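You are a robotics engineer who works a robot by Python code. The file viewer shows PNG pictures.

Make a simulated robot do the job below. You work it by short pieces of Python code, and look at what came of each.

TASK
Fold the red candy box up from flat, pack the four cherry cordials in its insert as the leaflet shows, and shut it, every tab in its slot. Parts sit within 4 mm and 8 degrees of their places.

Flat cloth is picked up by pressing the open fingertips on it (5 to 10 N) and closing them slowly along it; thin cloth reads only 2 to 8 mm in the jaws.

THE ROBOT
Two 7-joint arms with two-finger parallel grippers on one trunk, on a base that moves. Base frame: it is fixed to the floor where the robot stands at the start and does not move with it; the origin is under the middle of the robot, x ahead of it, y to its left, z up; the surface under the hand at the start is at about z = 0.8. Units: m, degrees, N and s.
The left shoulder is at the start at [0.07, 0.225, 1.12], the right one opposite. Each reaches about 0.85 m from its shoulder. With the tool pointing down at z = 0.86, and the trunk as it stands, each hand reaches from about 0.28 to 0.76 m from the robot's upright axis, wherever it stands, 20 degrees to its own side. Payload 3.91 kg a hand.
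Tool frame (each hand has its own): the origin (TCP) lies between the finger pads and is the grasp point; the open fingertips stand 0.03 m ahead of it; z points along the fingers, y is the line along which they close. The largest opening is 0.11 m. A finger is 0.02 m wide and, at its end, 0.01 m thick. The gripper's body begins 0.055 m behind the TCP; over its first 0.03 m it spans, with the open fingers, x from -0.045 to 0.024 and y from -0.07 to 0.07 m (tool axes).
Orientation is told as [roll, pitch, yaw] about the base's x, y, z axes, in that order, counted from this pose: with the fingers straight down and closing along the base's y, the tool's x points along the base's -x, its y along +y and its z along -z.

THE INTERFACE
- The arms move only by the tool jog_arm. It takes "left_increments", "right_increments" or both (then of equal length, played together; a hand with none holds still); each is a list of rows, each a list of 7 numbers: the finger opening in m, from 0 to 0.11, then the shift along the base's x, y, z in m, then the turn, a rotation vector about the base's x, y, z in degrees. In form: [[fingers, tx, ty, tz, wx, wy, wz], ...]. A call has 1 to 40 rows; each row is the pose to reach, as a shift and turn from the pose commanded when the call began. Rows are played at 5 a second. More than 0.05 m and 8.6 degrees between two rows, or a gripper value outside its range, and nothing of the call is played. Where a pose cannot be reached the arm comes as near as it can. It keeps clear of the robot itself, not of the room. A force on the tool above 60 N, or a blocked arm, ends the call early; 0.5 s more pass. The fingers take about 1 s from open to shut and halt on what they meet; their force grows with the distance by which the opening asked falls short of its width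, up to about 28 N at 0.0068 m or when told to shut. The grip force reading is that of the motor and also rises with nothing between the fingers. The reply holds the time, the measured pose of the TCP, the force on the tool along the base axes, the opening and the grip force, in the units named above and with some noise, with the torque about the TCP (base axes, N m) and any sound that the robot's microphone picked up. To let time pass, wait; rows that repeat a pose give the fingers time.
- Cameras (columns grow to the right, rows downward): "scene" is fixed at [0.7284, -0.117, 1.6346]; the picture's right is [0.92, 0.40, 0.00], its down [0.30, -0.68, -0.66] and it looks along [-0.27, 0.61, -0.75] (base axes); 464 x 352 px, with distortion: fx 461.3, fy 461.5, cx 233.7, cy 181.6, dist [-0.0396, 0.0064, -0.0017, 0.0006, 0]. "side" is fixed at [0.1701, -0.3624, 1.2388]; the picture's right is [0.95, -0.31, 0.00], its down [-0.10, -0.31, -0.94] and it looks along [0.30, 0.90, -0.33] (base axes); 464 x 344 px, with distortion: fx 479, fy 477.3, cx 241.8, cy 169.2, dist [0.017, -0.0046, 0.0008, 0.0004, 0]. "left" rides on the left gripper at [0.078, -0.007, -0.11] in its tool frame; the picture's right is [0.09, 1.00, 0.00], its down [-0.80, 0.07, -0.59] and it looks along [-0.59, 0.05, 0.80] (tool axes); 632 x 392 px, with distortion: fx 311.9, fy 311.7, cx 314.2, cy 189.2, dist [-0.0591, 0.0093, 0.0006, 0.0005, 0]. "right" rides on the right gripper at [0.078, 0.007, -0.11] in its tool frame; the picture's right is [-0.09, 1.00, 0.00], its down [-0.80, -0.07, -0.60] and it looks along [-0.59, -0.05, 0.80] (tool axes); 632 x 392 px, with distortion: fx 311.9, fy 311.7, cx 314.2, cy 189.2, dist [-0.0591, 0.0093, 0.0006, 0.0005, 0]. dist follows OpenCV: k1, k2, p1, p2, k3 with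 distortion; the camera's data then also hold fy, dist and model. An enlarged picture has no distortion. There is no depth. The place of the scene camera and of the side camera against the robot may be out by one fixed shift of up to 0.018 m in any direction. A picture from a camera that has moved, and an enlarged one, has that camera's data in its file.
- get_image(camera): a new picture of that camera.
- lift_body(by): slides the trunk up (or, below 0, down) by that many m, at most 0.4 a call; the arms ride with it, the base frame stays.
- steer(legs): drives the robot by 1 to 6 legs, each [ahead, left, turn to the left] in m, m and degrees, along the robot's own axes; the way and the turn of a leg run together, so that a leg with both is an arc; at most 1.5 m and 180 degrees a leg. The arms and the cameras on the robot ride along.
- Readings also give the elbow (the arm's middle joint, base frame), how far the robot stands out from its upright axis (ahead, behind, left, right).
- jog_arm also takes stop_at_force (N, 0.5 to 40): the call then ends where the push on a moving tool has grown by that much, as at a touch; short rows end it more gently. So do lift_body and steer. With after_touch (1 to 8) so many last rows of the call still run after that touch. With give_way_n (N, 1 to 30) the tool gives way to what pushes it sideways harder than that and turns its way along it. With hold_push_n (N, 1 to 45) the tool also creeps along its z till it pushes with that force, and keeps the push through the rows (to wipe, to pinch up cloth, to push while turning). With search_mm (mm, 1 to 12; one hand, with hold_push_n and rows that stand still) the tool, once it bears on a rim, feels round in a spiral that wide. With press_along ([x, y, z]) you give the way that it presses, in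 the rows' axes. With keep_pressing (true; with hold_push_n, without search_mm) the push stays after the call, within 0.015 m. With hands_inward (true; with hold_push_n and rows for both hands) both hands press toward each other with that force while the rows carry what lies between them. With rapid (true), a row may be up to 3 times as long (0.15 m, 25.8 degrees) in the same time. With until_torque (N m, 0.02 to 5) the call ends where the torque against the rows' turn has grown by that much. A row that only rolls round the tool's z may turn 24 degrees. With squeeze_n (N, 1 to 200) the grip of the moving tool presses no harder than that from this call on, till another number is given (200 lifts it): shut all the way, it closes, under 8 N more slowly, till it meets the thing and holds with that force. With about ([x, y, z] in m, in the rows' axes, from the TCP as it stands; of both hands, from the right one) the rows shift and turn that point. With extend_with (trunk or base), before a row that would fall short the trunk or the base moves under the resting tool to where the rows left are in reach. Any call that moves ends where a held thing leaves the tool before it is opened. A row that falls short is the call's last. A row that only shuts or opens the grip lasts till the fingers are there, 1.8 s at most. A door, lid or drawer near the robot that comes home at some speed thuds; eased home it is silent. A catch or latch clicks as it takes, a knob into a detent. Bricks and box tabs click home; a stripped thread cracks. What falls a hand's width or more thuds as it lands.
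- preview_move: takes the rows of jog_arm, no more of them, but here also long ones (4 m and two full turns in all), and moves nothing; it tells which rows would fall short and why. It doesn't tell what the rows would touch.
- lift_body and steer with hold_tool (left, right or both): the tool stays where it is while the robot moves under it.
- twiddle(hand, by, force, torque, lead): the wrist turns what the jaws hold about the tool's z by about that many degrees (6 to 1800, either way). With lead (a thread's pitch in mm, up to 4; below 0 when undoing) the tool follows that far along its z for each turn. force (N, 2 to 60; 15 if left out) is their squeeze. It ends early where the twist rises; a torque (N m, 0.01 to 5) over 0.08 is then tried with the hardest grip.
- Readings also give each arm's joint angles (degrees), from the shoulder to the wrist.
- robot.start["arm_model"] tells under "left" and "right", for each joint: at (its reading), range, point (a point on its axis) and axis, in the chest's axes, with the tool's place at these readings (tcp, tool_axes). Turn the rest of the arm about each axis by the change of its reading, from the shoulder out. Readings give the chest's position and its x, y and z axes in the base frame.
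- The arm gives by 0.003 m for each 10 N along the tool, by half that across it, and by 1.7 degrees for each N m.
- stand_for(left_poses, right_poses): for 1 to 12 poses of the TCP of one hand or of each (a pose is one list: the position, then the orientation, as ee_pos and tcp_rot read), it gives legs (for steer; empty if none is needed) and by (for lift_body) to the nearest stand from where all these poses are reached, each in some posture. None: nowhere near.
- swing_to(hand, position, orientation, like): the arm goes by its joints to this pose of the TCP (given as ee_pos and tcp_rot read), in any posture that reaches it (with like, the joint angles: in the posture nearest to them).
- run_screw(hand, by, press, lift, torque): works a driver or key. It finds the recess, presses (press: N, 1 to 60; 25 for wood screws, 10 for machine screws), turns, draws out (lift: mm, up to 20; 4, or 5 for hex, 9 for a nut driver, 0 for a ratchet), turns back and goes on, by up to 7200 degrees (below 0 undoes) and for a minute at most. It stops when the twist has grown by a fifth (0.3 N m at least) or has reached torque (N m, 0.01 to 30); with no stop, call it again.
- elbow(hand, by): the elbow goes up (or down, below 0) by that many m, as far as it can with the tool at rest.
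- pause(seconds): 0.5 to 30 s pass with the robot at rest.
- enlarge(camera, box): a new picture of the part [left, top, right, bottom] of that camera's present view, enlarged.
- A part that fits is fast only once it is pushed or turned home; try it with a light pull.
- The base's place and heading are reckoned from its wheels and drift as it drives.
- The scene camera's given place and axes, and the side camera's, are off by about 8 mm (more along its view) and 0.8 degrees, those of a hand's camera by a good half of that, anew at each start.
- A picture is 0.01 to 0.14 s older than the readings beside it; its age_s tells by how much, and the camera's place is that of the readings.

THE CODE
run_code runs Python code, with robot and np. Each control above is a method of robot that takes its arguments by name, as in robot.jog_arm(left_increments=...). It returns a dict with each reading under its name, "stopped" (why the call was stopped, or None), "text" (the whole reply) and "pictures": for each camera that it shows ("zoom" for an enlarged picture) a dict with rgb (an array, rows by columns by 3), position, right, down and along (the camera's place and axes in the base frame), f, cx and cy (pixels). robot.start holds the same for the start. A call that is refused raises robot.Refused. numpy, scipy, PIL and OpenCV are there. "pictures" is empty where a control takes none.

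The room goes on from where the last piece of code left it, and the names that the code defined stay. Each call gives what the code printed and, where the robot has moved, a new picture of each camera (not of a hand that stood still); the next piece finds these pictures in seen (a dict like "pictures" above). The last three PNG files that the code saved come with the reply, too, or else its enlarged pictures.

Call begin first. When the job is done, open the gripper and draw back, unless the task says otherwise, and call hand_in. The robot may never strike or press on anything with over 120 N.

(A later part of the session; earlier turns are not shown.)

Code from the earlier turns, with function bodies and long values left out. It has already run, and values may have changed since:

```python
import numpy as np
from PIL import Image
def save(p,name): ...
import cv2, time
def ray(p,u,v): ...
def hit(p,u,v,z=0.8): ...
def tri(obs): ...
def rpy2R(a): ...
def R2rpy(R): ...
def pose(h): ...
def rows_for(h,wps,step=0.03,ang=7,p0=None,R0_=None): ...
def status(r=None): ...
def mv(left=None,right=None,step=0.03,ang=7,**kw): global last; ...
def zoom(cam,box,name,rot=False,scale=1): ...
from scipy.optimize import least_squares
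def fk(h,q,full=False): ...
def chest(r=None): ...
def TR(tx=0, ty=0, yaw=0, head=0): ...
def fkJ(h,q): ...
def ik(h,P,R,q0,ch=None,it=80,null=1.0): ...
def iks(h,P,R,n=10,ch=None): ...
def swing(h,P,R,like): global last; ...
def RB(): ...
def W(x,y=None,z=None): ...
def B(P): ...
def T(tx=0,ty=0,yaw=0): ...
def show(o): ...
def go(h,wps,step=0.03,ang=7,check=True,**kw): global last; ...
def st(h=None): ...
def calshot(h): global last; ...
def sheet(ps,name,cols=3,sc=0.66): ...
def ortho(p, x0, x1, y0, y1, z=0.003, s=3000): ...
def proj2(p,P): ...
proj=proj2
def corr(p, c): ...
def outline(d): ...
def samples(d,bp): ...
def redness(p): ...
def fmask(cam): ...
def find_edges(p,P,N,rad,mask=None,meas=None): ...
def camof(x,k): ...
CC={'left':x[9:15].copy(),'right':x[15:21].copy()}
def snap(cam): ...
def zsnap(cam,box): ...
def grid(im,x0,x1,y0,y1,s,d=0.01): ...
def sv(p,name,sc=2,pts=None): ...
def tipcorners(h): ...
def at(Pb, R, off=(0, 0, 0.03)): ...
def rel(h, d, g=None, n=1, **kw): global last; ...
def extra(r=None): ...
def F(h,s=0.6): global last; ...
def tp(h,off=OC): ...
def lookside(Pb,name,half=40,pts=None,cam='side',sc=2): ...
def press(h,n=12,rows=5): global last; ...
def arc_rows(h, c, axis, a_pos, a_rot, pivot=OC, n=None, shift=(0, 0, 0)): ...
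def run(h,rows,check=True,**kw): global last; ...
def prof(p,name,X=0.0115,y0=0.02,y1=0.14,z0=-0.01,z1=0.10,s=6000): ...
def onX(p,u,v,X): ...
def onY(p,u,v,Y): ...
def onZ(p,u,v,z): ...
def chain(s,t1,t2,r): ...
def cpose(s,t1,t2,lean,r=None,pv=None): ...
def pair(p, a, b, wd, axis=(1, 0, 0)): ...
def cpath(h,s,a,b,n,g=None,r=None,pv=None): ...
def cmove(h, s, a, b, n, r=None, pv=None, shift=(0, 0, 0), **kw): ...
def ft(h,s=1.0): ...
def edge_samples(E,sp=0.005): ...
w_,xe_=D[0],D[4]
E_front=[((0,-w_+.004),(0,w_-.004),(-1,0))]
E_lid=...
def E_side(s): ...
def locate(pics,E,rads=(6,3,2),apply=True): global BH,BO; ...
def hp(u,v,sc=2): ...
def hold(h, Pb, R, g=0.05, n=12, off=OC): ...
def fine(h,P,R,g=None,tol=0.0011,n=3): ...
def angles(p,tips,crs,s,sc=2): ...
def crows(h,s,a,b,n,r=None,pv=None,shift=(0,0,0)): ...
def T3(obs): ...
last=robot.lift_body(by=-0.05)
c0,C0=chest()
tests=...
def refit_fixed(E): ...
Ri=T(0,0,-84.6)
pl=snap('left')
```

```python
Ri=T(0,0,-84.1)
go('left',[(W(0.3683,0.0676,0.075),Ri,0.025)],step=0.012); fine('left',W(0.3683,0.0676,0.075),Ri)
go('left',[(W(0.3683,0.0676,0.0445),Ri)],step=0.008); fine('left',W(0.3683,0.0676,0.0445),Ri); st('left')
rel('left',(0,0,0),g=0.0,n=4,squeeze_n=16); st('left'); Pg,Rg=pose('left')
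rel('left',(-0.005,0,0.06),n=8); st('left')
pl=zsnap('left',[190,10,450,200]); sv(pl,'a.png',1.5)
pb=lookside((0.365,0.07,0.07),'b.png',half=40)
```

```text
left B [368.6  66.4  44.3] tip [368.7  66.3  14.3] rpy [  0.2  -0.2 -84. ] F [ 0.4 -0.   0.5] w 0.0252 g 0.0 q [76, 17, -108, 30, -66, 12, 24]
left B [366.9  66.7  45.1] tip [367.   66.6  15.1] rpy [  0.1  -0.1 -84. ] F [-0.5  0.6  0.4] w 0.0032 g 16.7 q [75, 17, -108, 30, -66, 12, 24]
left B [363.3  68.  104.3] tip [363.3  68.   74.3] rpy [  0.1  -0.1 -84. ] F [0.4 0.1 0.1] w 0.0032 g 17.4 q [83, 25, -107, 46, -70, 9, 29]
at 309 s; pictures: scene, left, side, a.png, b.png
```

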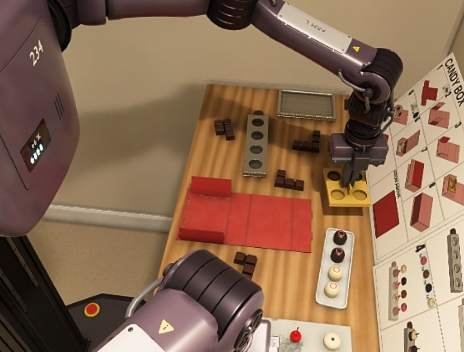

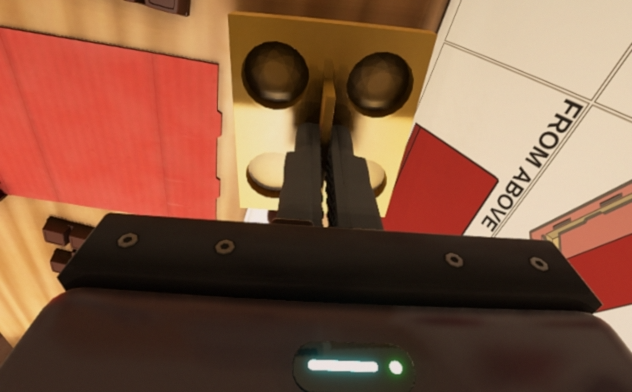

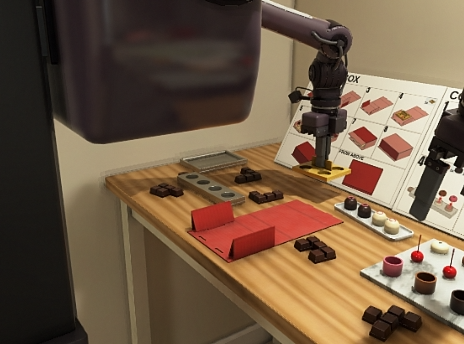

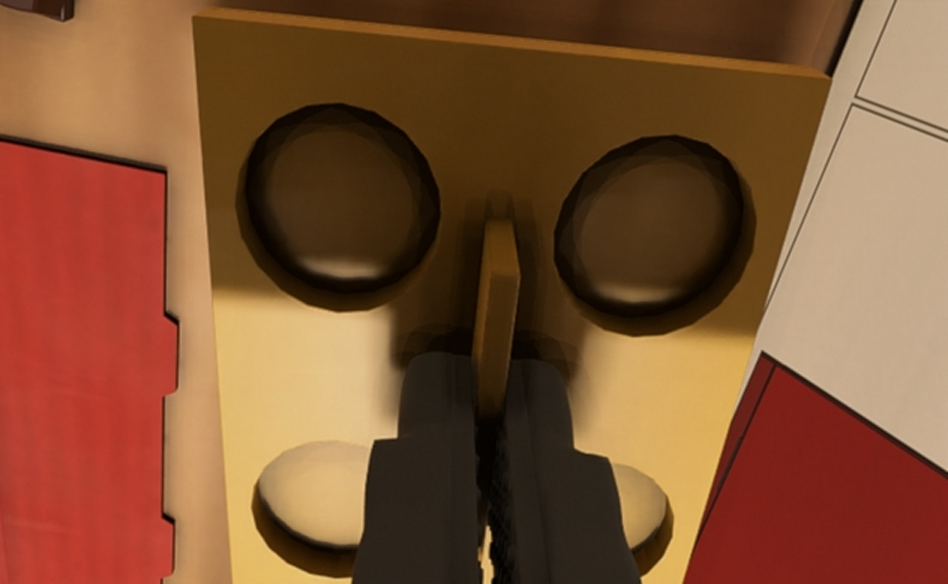

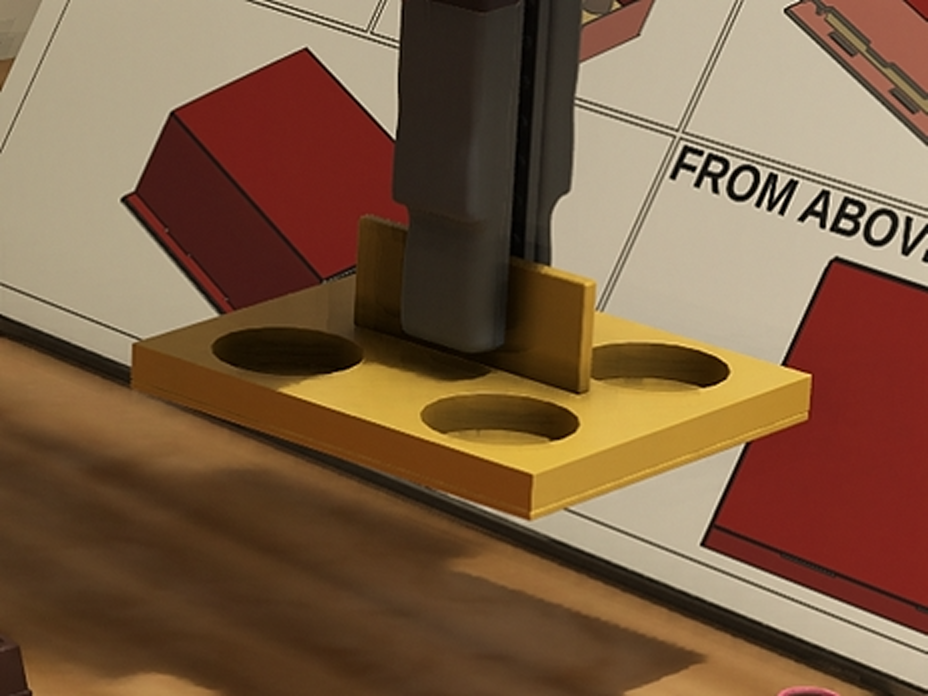

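```python
P,R=pose('left'); zt=B(P)[2]-0.0351
a=onZ(pl,*hp(193,16,1.5),zt); b=onZ(pl,*hp(832,77,1.5),zt); print(a*1000,b*1000,np.linalg.norm(a-b))
at_,bt_=R.T@(W(a)-P),R.T@(W(b)-P); print(at_*1000,bt_*1000,np.degrees(np.arctan2(*(bt_-at_)[:2])))
Rp=T(0,0,-90)
go('left',[(W(0.25,0.03,0.11),Rp),(W(0.059,0.0,0.11),Rp)],step=0.02)
pl=snap('left'); locate([pl],E_front+E_lid,apply=False)
fine('left',W(0.059,0.001,0.11),Rp)
go('left',[(W(0.059,0.001,0.063),Rp)],step=0.008); st('left')
pl=snap('left'); sv(pl,'a.png',2)
pb=lookside((0.06,0,0.02),'b.png',half=55)
pc=lookside((0.06,0,0.02),'c.png',half=50,cam='scene')
```

```text
[313.8231 115.1264  69.2   ] [402.6134 124.9097  69.2   ] 0.08932769235028305
[ 52.1066 -44.2722  34.9319] [52.5195 45.0544 35.0871] 0.2648341468785342
locate: shift [-2.9  0.2] turn -0.1 n [25] med 0.12
left B [60.4  1.  62. ] tip [60.6  0.9 32. ] rpy [  0.3  -0.1 -89.8] F [ 0.2  0.4 -0.3] w 0.0032 g 17.7 q [74, 56, -110, 121, -64, -25, 62]
at 315 s; pictures: scene, left, side, a.png, b.png, c.png
```

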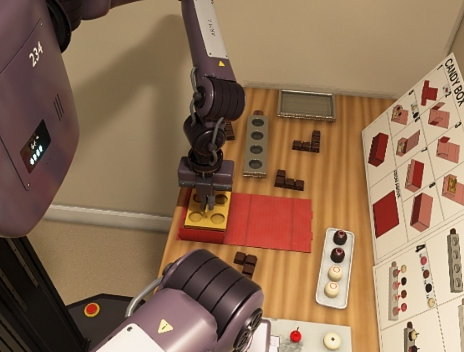

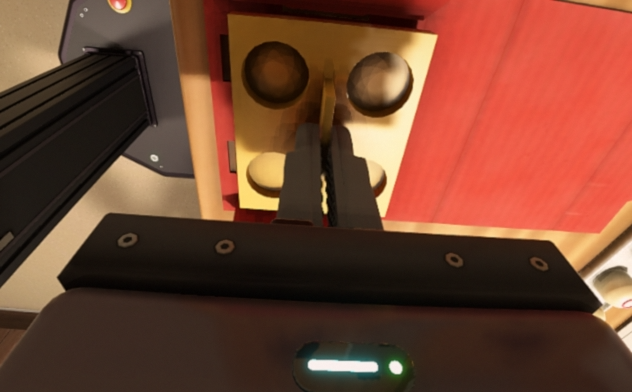

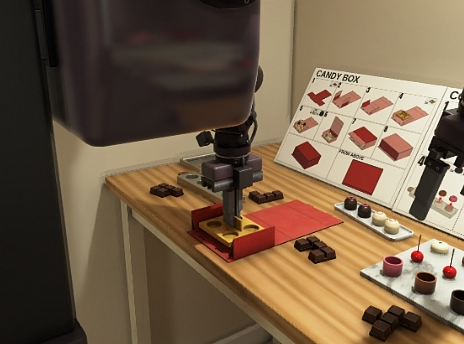

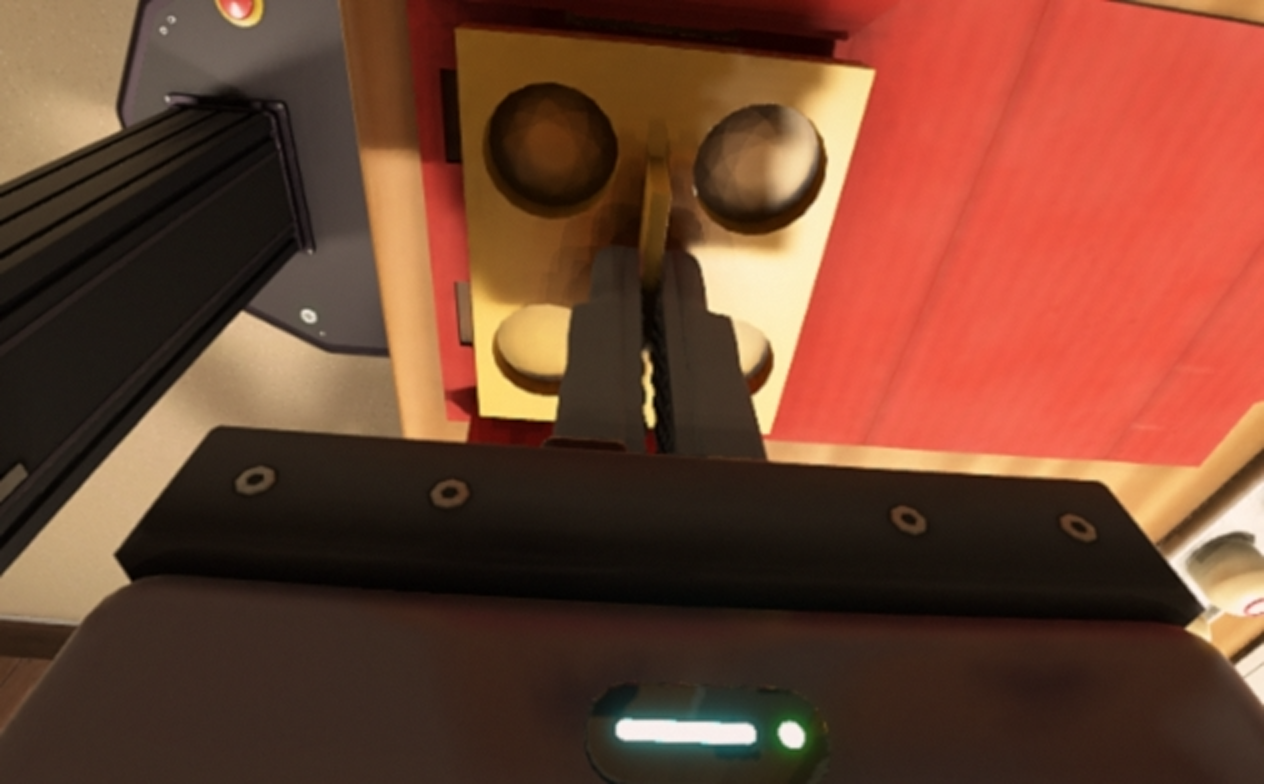

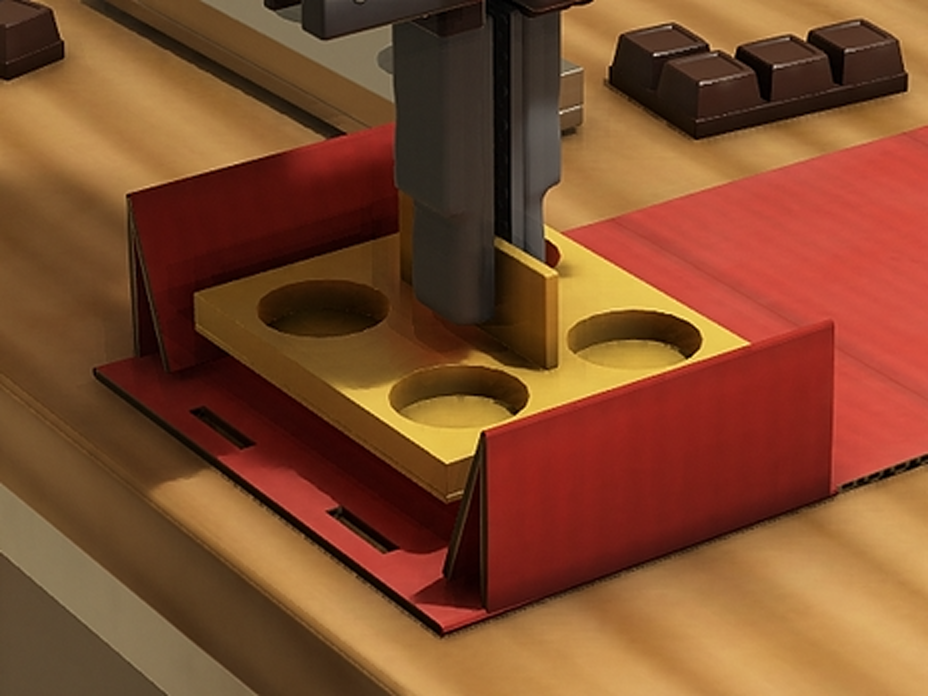

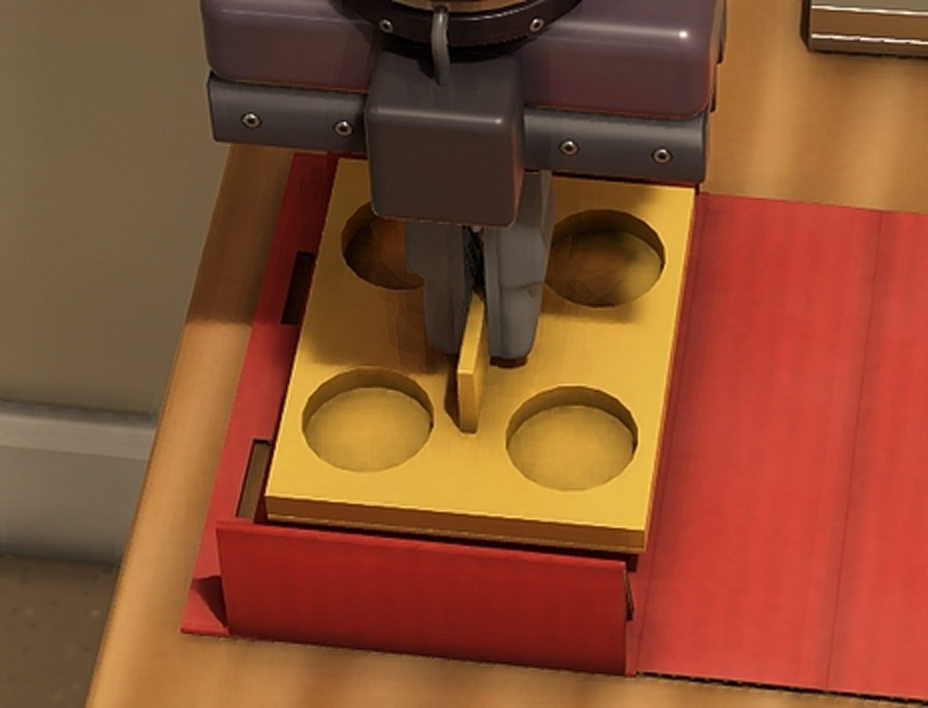

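```python
for n,q in dict(s1a=(441,69),s1b=(446,162),s2a=(455,282),s2b=(459,344),fe1=(410,10),fe2=(447,420),cr1=(1047,2),cr2=(864,443)).items(): print(n,(onZ(pl,*hp(*q),0.003)*1000).round(1))
P,R=pose('left'); print('insert corners',B(P+R@at_)*1000,B(P+R@bt_)*1000)
print('scene: ins FR,BR',onZ(pc,*hp(266,497),B(P)[2]-0.0351)*1000,onZ(pc,*hp(645,531),B(P)[2]-0.0351)*1000,'base FR',onZ(pc,*hp(181,631),0.003)*1000,'back crease',onZ(pc,*hp(637,674),0.003)*1000)
```

```text
s1a [ 5.5 40.8  3. ]
s1b [ 5.1 17.3  3. ]
s2a [  5.1 -19.4   3. ]
s2b [  4.8 -42.1   3. ]
fe1 [-1.  53.6  3. ]
fe2 [ -1.8 -75.3   3. ]
cr1 [151.2  70.6   3. ]
cr2 [150.8 -73.4   3. ]
insert corners [16.1245 52.8669 26.7459] [105.4484  53.6278  27.0577]
scene: ins FR,BR [ 19.0481 -52.2357  26.9   ] [108.1911 -51.0685  26.9   ] base FR [  1.604  -75.8488   3.    ] back crease [109.2828 -74.7782   3.    ]
at 315 s; pictures: none, as the robot has not moved
```

```python
rel('left',(-0.0035,-0.0012,-0.009),n=4); st('left')
pl=snap('left'); P,R=pose('left')
sv(pl,'a.png',2)
pc=lookside((0.06,0,0.02),'c.png',half=50,cam='scene')
print('insert corners',B(P+R@at_)*1000,B(P+R@bt_)*1000)
```

```text
left B [54.4  0.7 53.5] tip [54.5  0.6 23.5] rpy [  0.2  -0.1 -89.9] F [0.1 0.3 0.1] w 0.0032 g 17.1 q [72, 56, -111, 121, -63, -26, 61]
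insert corners [10.1822 52.6124 18.3229] [99.5077 53.2172 18.4788]
at 316 s; pictures: scene, left, side, a.png, c.png
```

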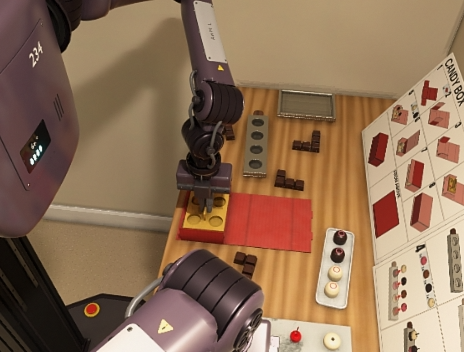

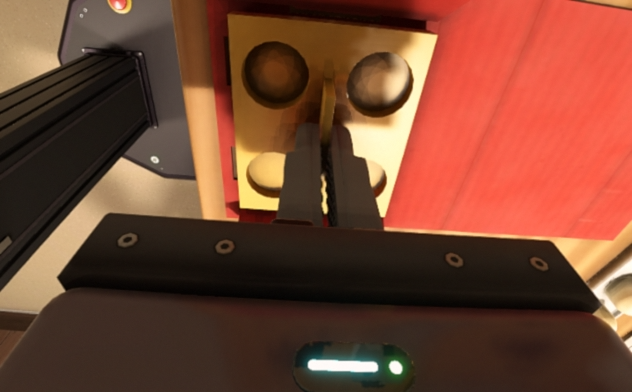

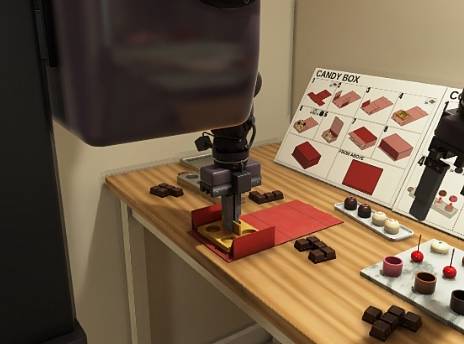

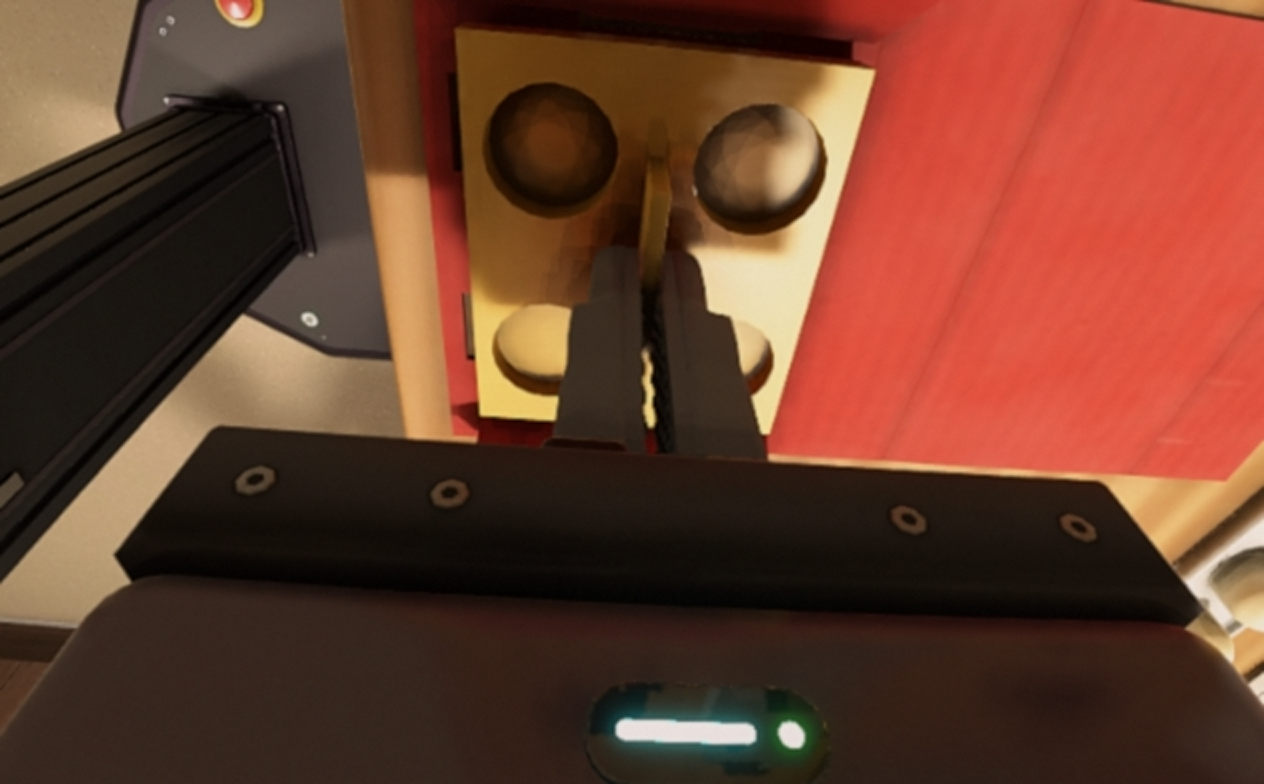

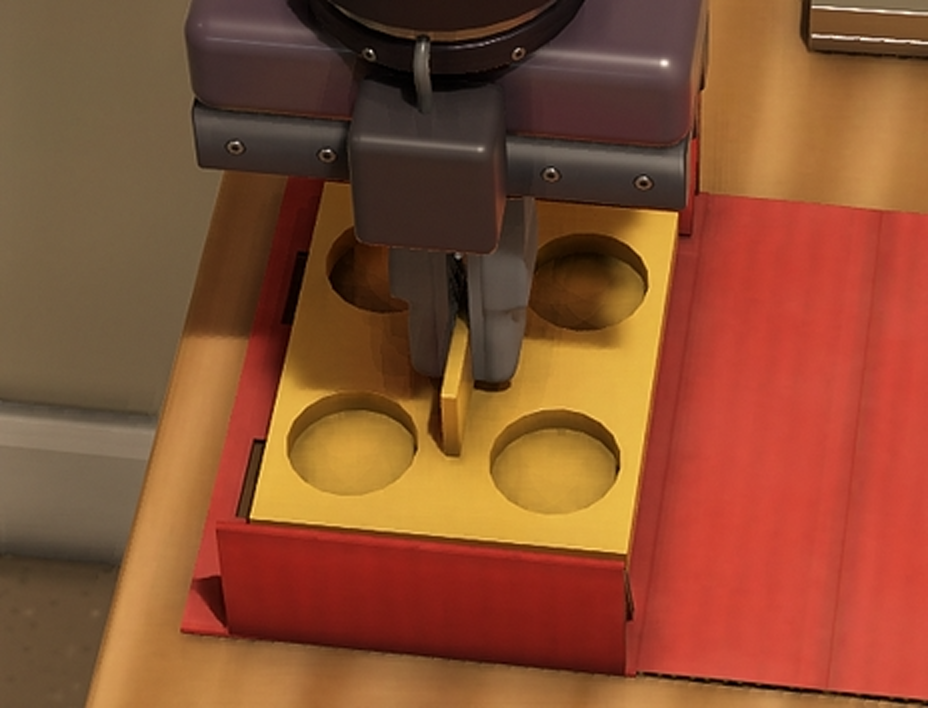

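```python
def nudge(h,target_xy,tol=0.0007,n=6,off=(0,0,0)):
    for i in range(n):
        e=np.array(target_xy)-tp(h,off)[:2]
        if np.abs(e).max()<tol: break
        rel(h,(*np.clip(e*0.5,-0.002,0.002),0))
    print('nudged',i,(tp(h,off)*1000).round(1))
nudge('left',(0.0565,-0.0003))
for i in range(10):
    f=F('left',0.5); z=tp('left',(0,0,0))
    print((z*1000).round(1),f.round(1))
    if f[2]>1.8: break
    rel('left',(0,0,-0.002 if z[2]>0.051 else -0.0008))
pl=snap('left'); sv(pl,'a.png',2)
pb=lookside((0.06,0,0.02),'b.png',half=55)
```

```text
nudged 3 [56.8 -0.9 51.4]
[56.6 -1.1 51.4] [ 0.   0.7 -0.5]
[56.3 -0.3 51.2] [-0.5  0.4 -1.2]
[57.3 -1.3 48.7] [-0.4  0.5  0.2]
[57.3 -1.2 48.7] [ 0.7 -0.   0. ]
[57.3 -1.3 48.4] [ 0.4 -0.4  1.6]
[57.3 -1.  48.3] [-0.2  0.7  4.3]
at 323 s; pictures: scene, left, side, a.png, b.png
```

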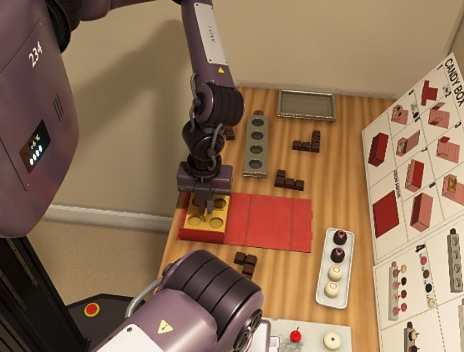

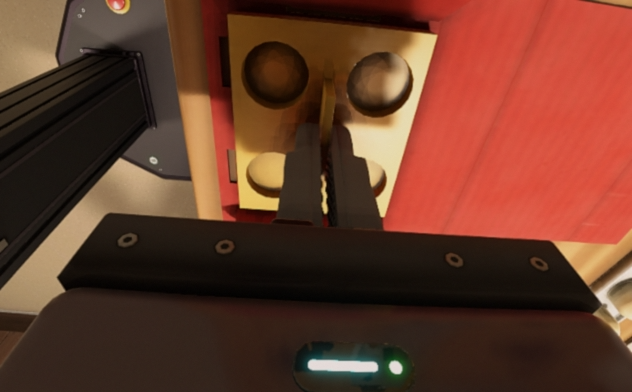

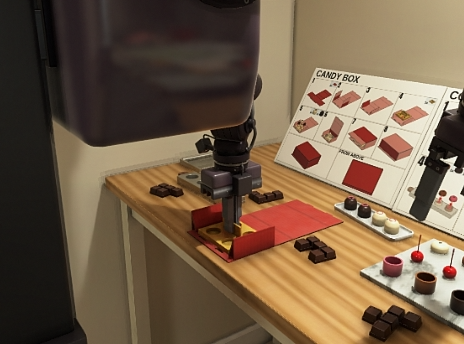

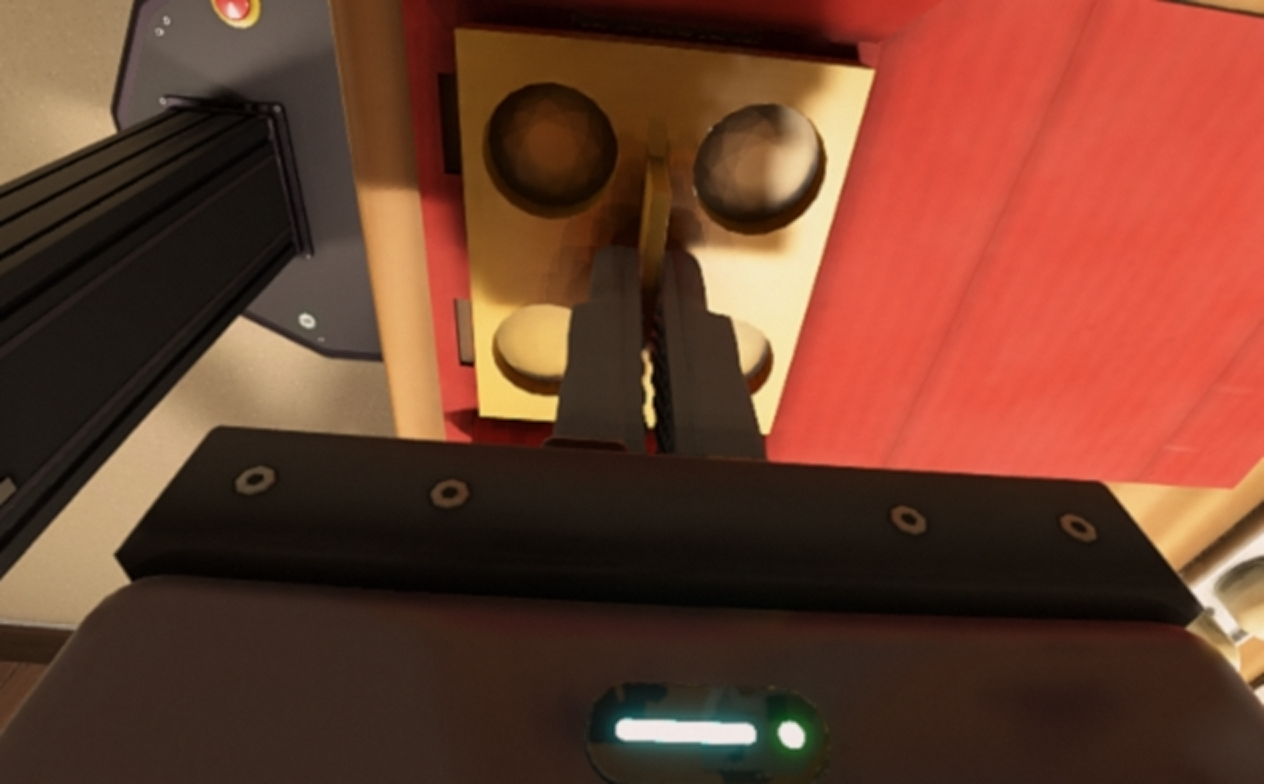

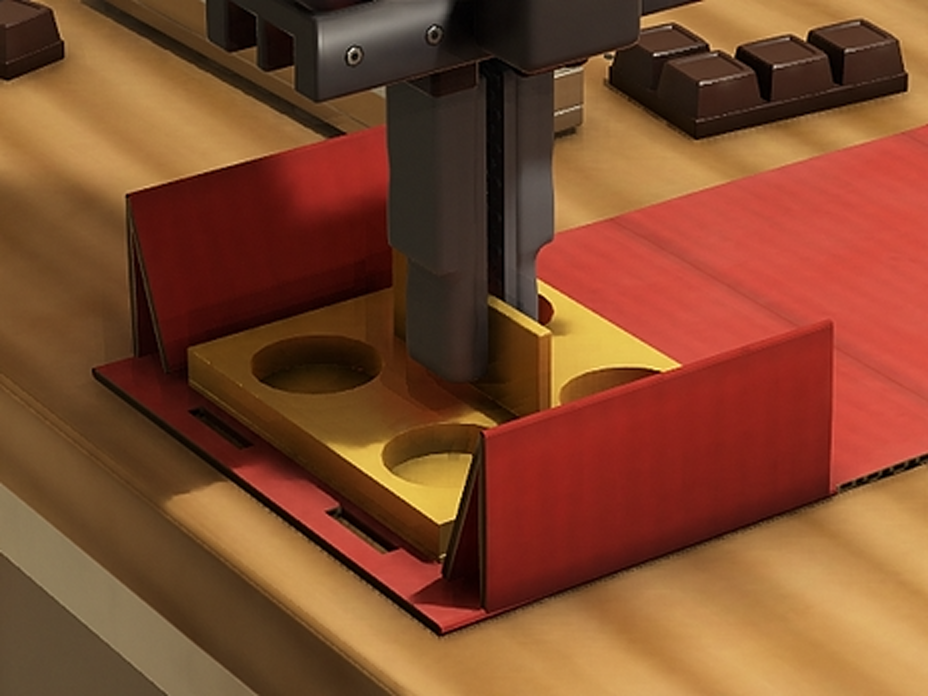

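```python
rel('left',(0,0,0),g=0.02,n=3)
rel('left',(0,0,0.05),n=6)
Rq=T(0,0,-180)
go('left',[(W(0.075,0.0,0.10),T(0,0,-135),0.045),(W(0.075,0.0,0.10),Rq,0.045)]); st('left')
pl=snap('left'); sv(pl,'a.png',2)
locate([pl],E_front+E_lid+[((0.001,s*w_),(0.009,s*w_),(0,s)) for s in(1,-1)],apply=False)
Image.fromarray(np.hstack([grid(ortho(pl,-0.01,0.13,-0.085,0.085,z=zz,s=4000),-0.01,0.13,-0.085,0.085,4000) for zz in(0.003,0.013)])).save('b.png')
```

```text
left B [75.6 -0.2 99.4] tip [75.7 -0.2 69.4] rpy [   0.1    0.2 -179.9] F [-0.4 -0.1 -1.4] w 0.0448 g 0.0 q [81, 56, -111, 123, -68, -20, -25]
locate: shift [-3.2 -1. ] turn -0.02 n [24] med 0.03
at 330 s; pictures: scene, left, side, a.png, b.png
```

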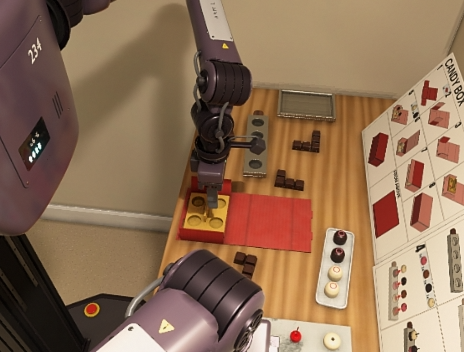

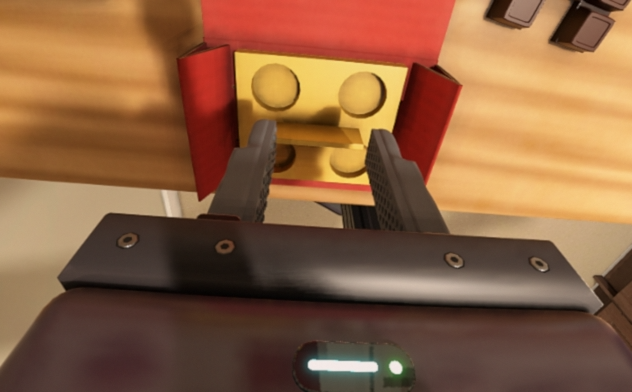

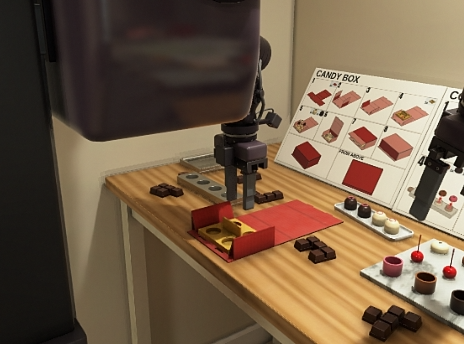

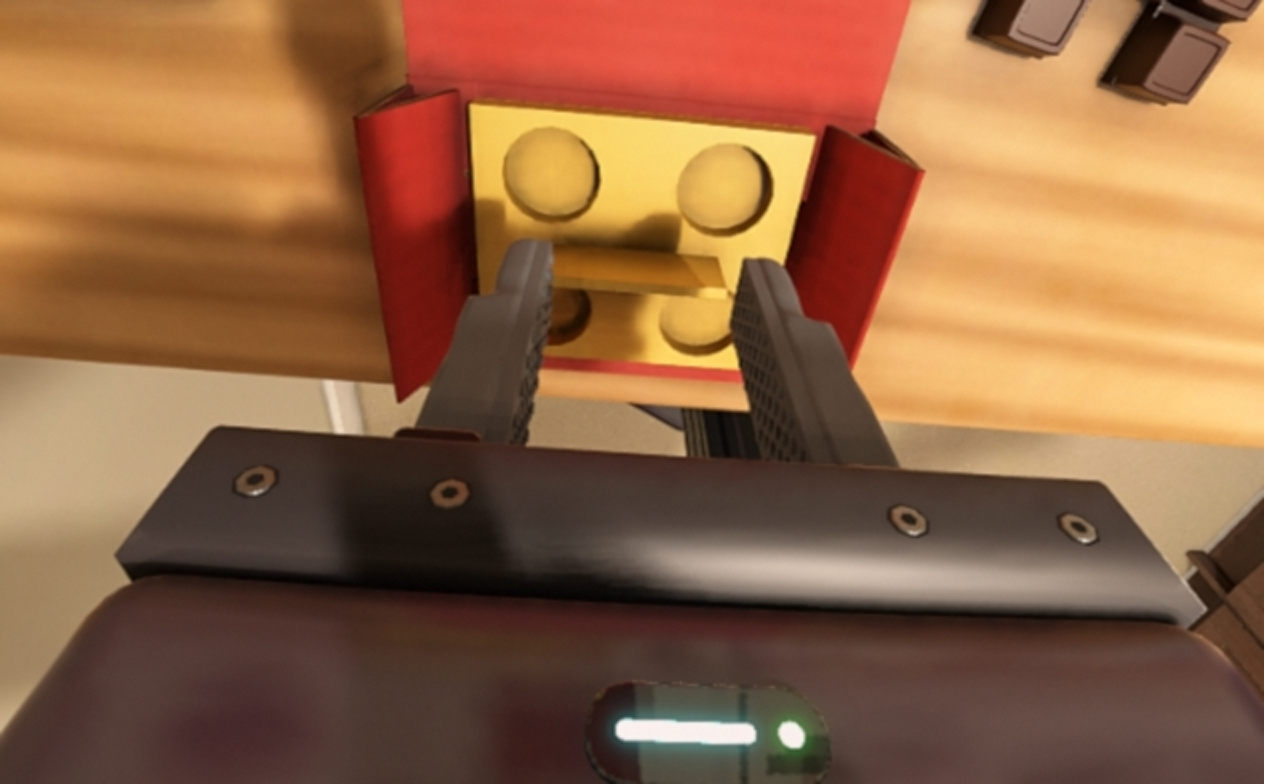

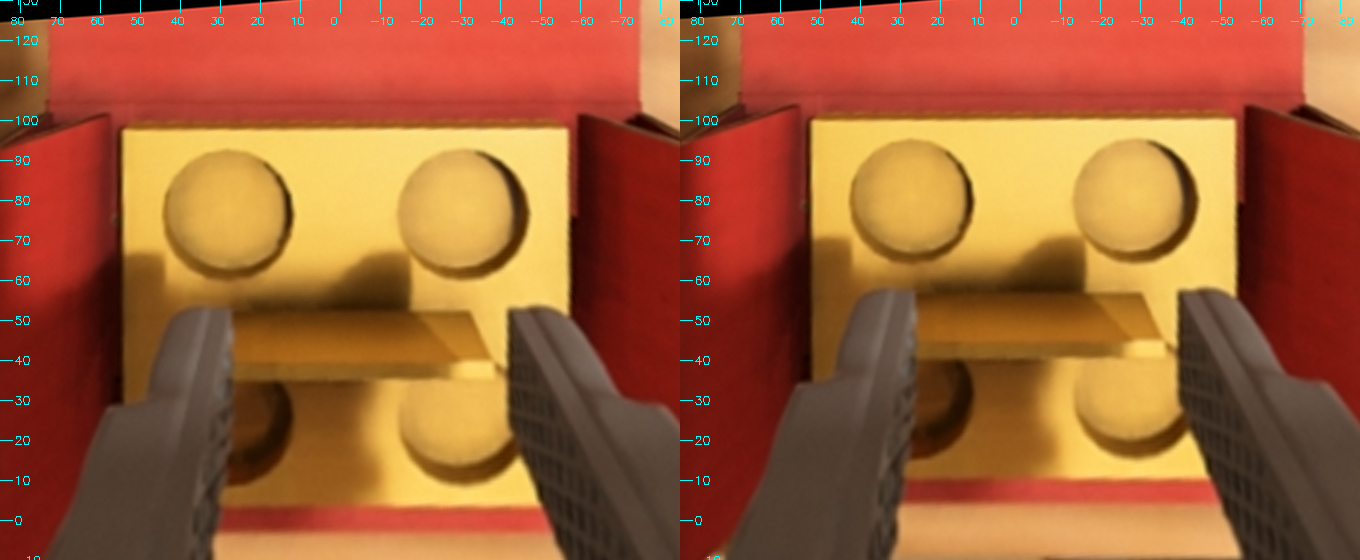

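```python
POCK={'BL':(0.0808,0.0272),'BR':(0.0808,-0.0287),'FL':(0.0322,0.0272),'FR':(0.0322,-0.0287)}
Rc=T(0,0,-90)
go('left',[(W(0.20,-0.03,0.11),T(0,0,-135)),(W(0.345,-0.08,0.105),Rc,0.075)]); st('left')
pl=snap('left'); sv(pl,'a.png',2)
pb=lookside((0.345,-0.10,0.015),'b.png',half=45)
pc=lookside((0.345,-0.10,0.015),'c.png',half=55,cam='scene')
```

```text
left B [346.2 -78.5 107.3] tip [346.2 -78.5  77.3] rpy [  0.   0. -90.] F [ 0.7  0.2 -0.4] w 0.0751 g 0.1 q [79, 13, -98, 47, -75, -1, 36]
at 334 s; pictures: scene, left, side, a.png, b.png, c.png
```

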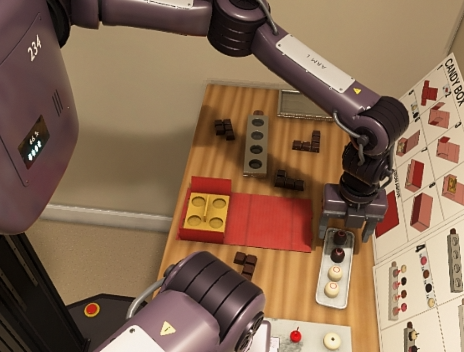

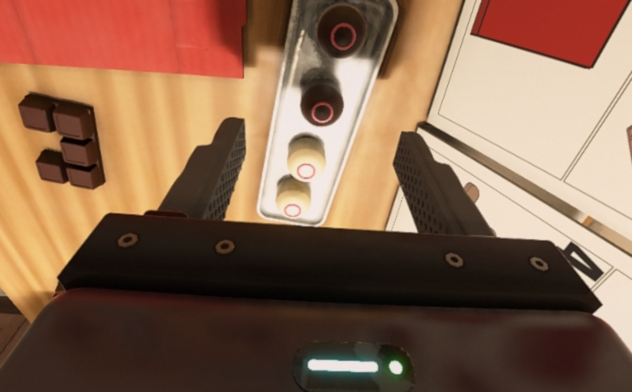

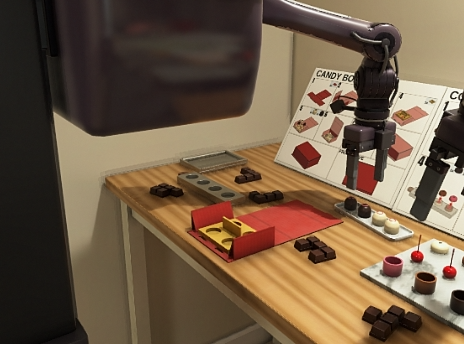

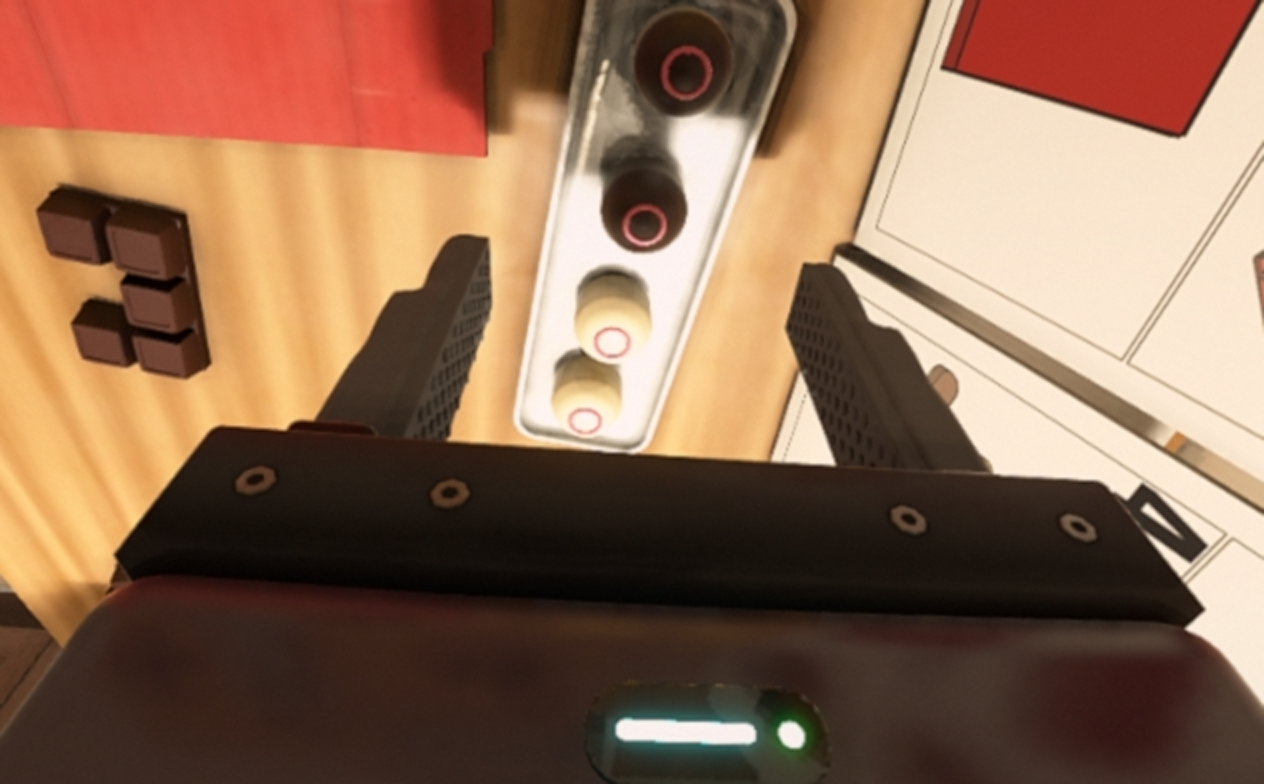

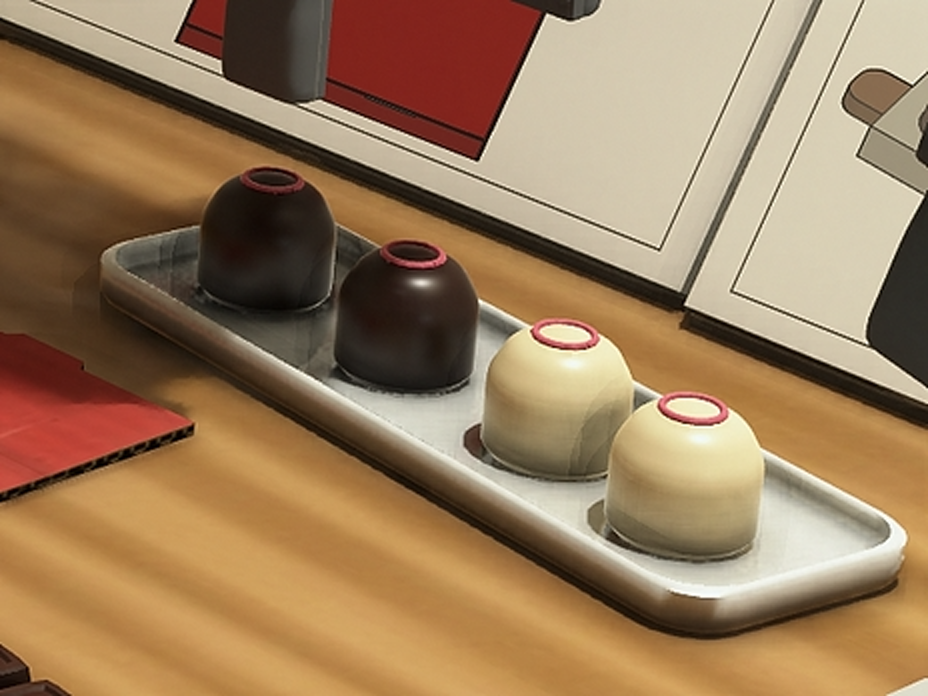

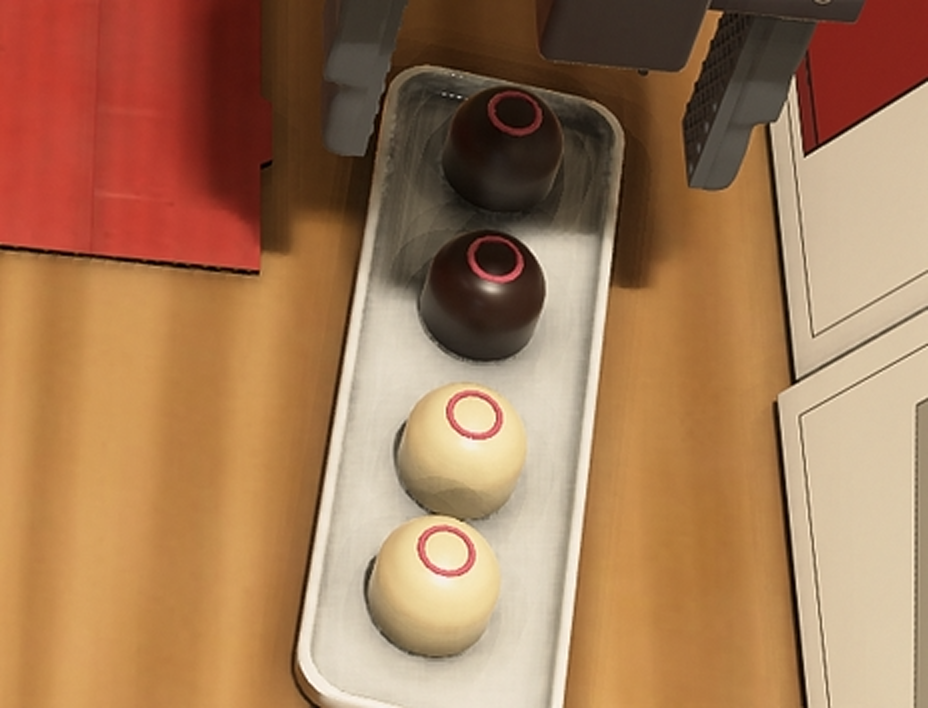

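```python
CO=[]
for a,b,c in[((686,73),(272,180),(515,114)),((645,225),(413,254),(495,258)),((611,342),(565,334),(474,414)),((585,420),(692,409),(446,550))]:
    X,e=T3([(pl,*a,2),(pb,*b,2),(pc,*c,2)]); print(X,e, onZ(pl,*hp(*a),0.0305)*1000); CO.append(X/1000)
d=np.linalg.norm(W(CO[3])-pb['position']); print('dia',(765-606)/2/pb['f']*d*1000*0.96)
o,dv=ray(pb,*hp(684,558)); 
# nearest bottom point of the last cordial
dd=dv@RB(); hv=dd[:2]/np.linalg.norm(dd[:2]); ob=B(o)
t=((CO[3][:2]-0.014*hv-ob[:2])@hv)/(dd[:2]@hv); print('bottom z',(ob+t*dd)*1000)
print('rim',T3([(pb,700,597,2),(pc,312,690,2)]),T3([(pb,104,252,2),(pc,400,72,2)]))
```

```text
[354.6529 -37.7061  31.5039] [array([ 0.9, -1.9]), array([ 3.2, -1.3]), array([-2.7,  0.6])] [354.3933 -38.8989  30.5   ]
[347.9067 -82.5422  31.932 ] [array([ 0.5, -1.8]), array([ 3.4, -2.1]), array([-2.6,  0.8])] [347.8225 -84.3431  30.5   ]
[ 340.9605 -127.3931   31.8998] [array([ 0.9, -1.1]), array([ 3.2, -1.9]), array([-3.3,  0.1])] [ 340.405  -129.3231   30.5   ]
[ 333.375  -164.4449   31.5784] [array([ 0.6, -1.1]), array([ 3.9, -1.8]), array([-3.1, -0.4])] [ 332.9453 -166.5809   30.5   ]
dia 31.135829150516972
bottom z [ 322.2136 -172.9121    5.5513]
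rim (array([ 306.5459, -190.023 ,    8.03  ]), [array([3.6, 2.2]), array([-0.9, -3.2])]) (array([330.8676, -11.5592,  10.5339]), [array([0.6, 0.2]), array([-0.1, -0.4])])
at 334 s; pictures: none, as the robot has not moved
```

```python
def ring(p,c,z,half=0.012,s=8000):
    im=ortho(p,c[0]-half,c[0]+half,c[1]-half,c[1]+half,z=z,s=s).astype(float)
    m=(im[...,0]-im[...,1])/(im[...,0]+25)
    best=None
    for r in np.arange(0.0052,0.0070,0.0002):
        k=int(0.0085*s); yy,xx=np.mgrid[-k:k+1,-k:k+1]; rr=np.hypot(xx,yy)/s
        ker=np.exp(-((rr-r)/0.0005)**2); ker/=ker.sum(); k2=np.exp(-((rr-r+0.002)/0.0005)**2); k2/=k2.sum()
        f=cv2.filter2D(m,-1,ker-k2); i=np.unravel_index(np.argmax(f),f.shape)
        if best is None or f[i]>best[0]: best=(f[i],r,c[0]+half-i[0]/s,c[1]+half-i[1]/s)
    return np.array(best[2:]),best[1],best[0]
def pick(i):
    global ZR
    c=CO[i]; Rc=T(0,0,-95)
    go('left',[(W(c[0],c[1]+0.001,0.085),Rc,0.042)],step=0.02)
    p=snap('left'); xy,r,sc=ring(p,c,0.0315); print('ring',xy*1000,r,sc)
    assert np.linalg.norm(xy-c[:2])<0.004
    xy=xy+[0,0.0008]
    go('left',[(W(*xy,0.066),Rc)],step=0.01); fine('left',W(*xy,0.066),Rc)
    go('left',[(W(*xy,0.0445),Rc)],step=0.006); 
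    e=np.r_[xy,0.0432]-tp('left',(0,0,0)); print('err',e*1000)
    rel('left',tuple(e*[.4,.4,.7])); st('left')
    rel('left',(0,0,0),g=0.015,n=6,squeeze_n=5); extra(); st('left')
    ZR=tp('left',(0,0,0))[2]-0.0315
    assert 0.026<last['left_grip_width']<0.032
    rel('left',(0,0,0.012),n=3); rel('left',(-0.005,0,0.045),n=5); st('left')
pick(0)
def inhand():
    p=snap('left'); t=tp('left',(0,0,0)); xy,r,sc=ring(p,t,t[2]-ZR); P,R=pose('left')
    o=R.T@(W(*xy,t[2]-ZR)-P); print('in hand',o*1000,r,sc); return o
oh=inhand()
pl=zsnap('left',[240,70,410,200]); sv(pl,'a.png',1.5)
pb=lookside(tp('left'),'b.png',half=35)
```

```text
ring [353.5279 -36.3311] 0.0052 0.21174146123649382
err [-0.3083  3.2225 -0.7   ]
left B [353.2 -35.8  43.3] tip [353.1 -35.7  13.3] rpy [ -0.1   0.3 -94.7] F [-0.1  0.9  0.1] w 0.0418 g 0.0 q [74, 10, -103, 34, -68, 3, 22]
left B [354.8 -36.1  42.8] tip [354.7 -36.1  12.8] rpy [ -0.1   0.  -94.7] F [-0.3 -0.6 -0.6] w 0.0284 g 6.6 q [73, 10, -103, 34, -68, 4, 22]
left B [347.4 -34.5 100.6] tip [347.4 -34.5  70.6] rpy [  0.    0.  -94.7] F [ 0.3 -0.3 -0.7] w 0.0284 g 5.7 q [79, 18, -99, 49, -74, 0, 27]
in hand [-4.0807  0.7101 11.3   ] 0.005399999999999999 0.21608561628508238
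at 347 s; pictures: scene, left, side, a.png, b.png
```

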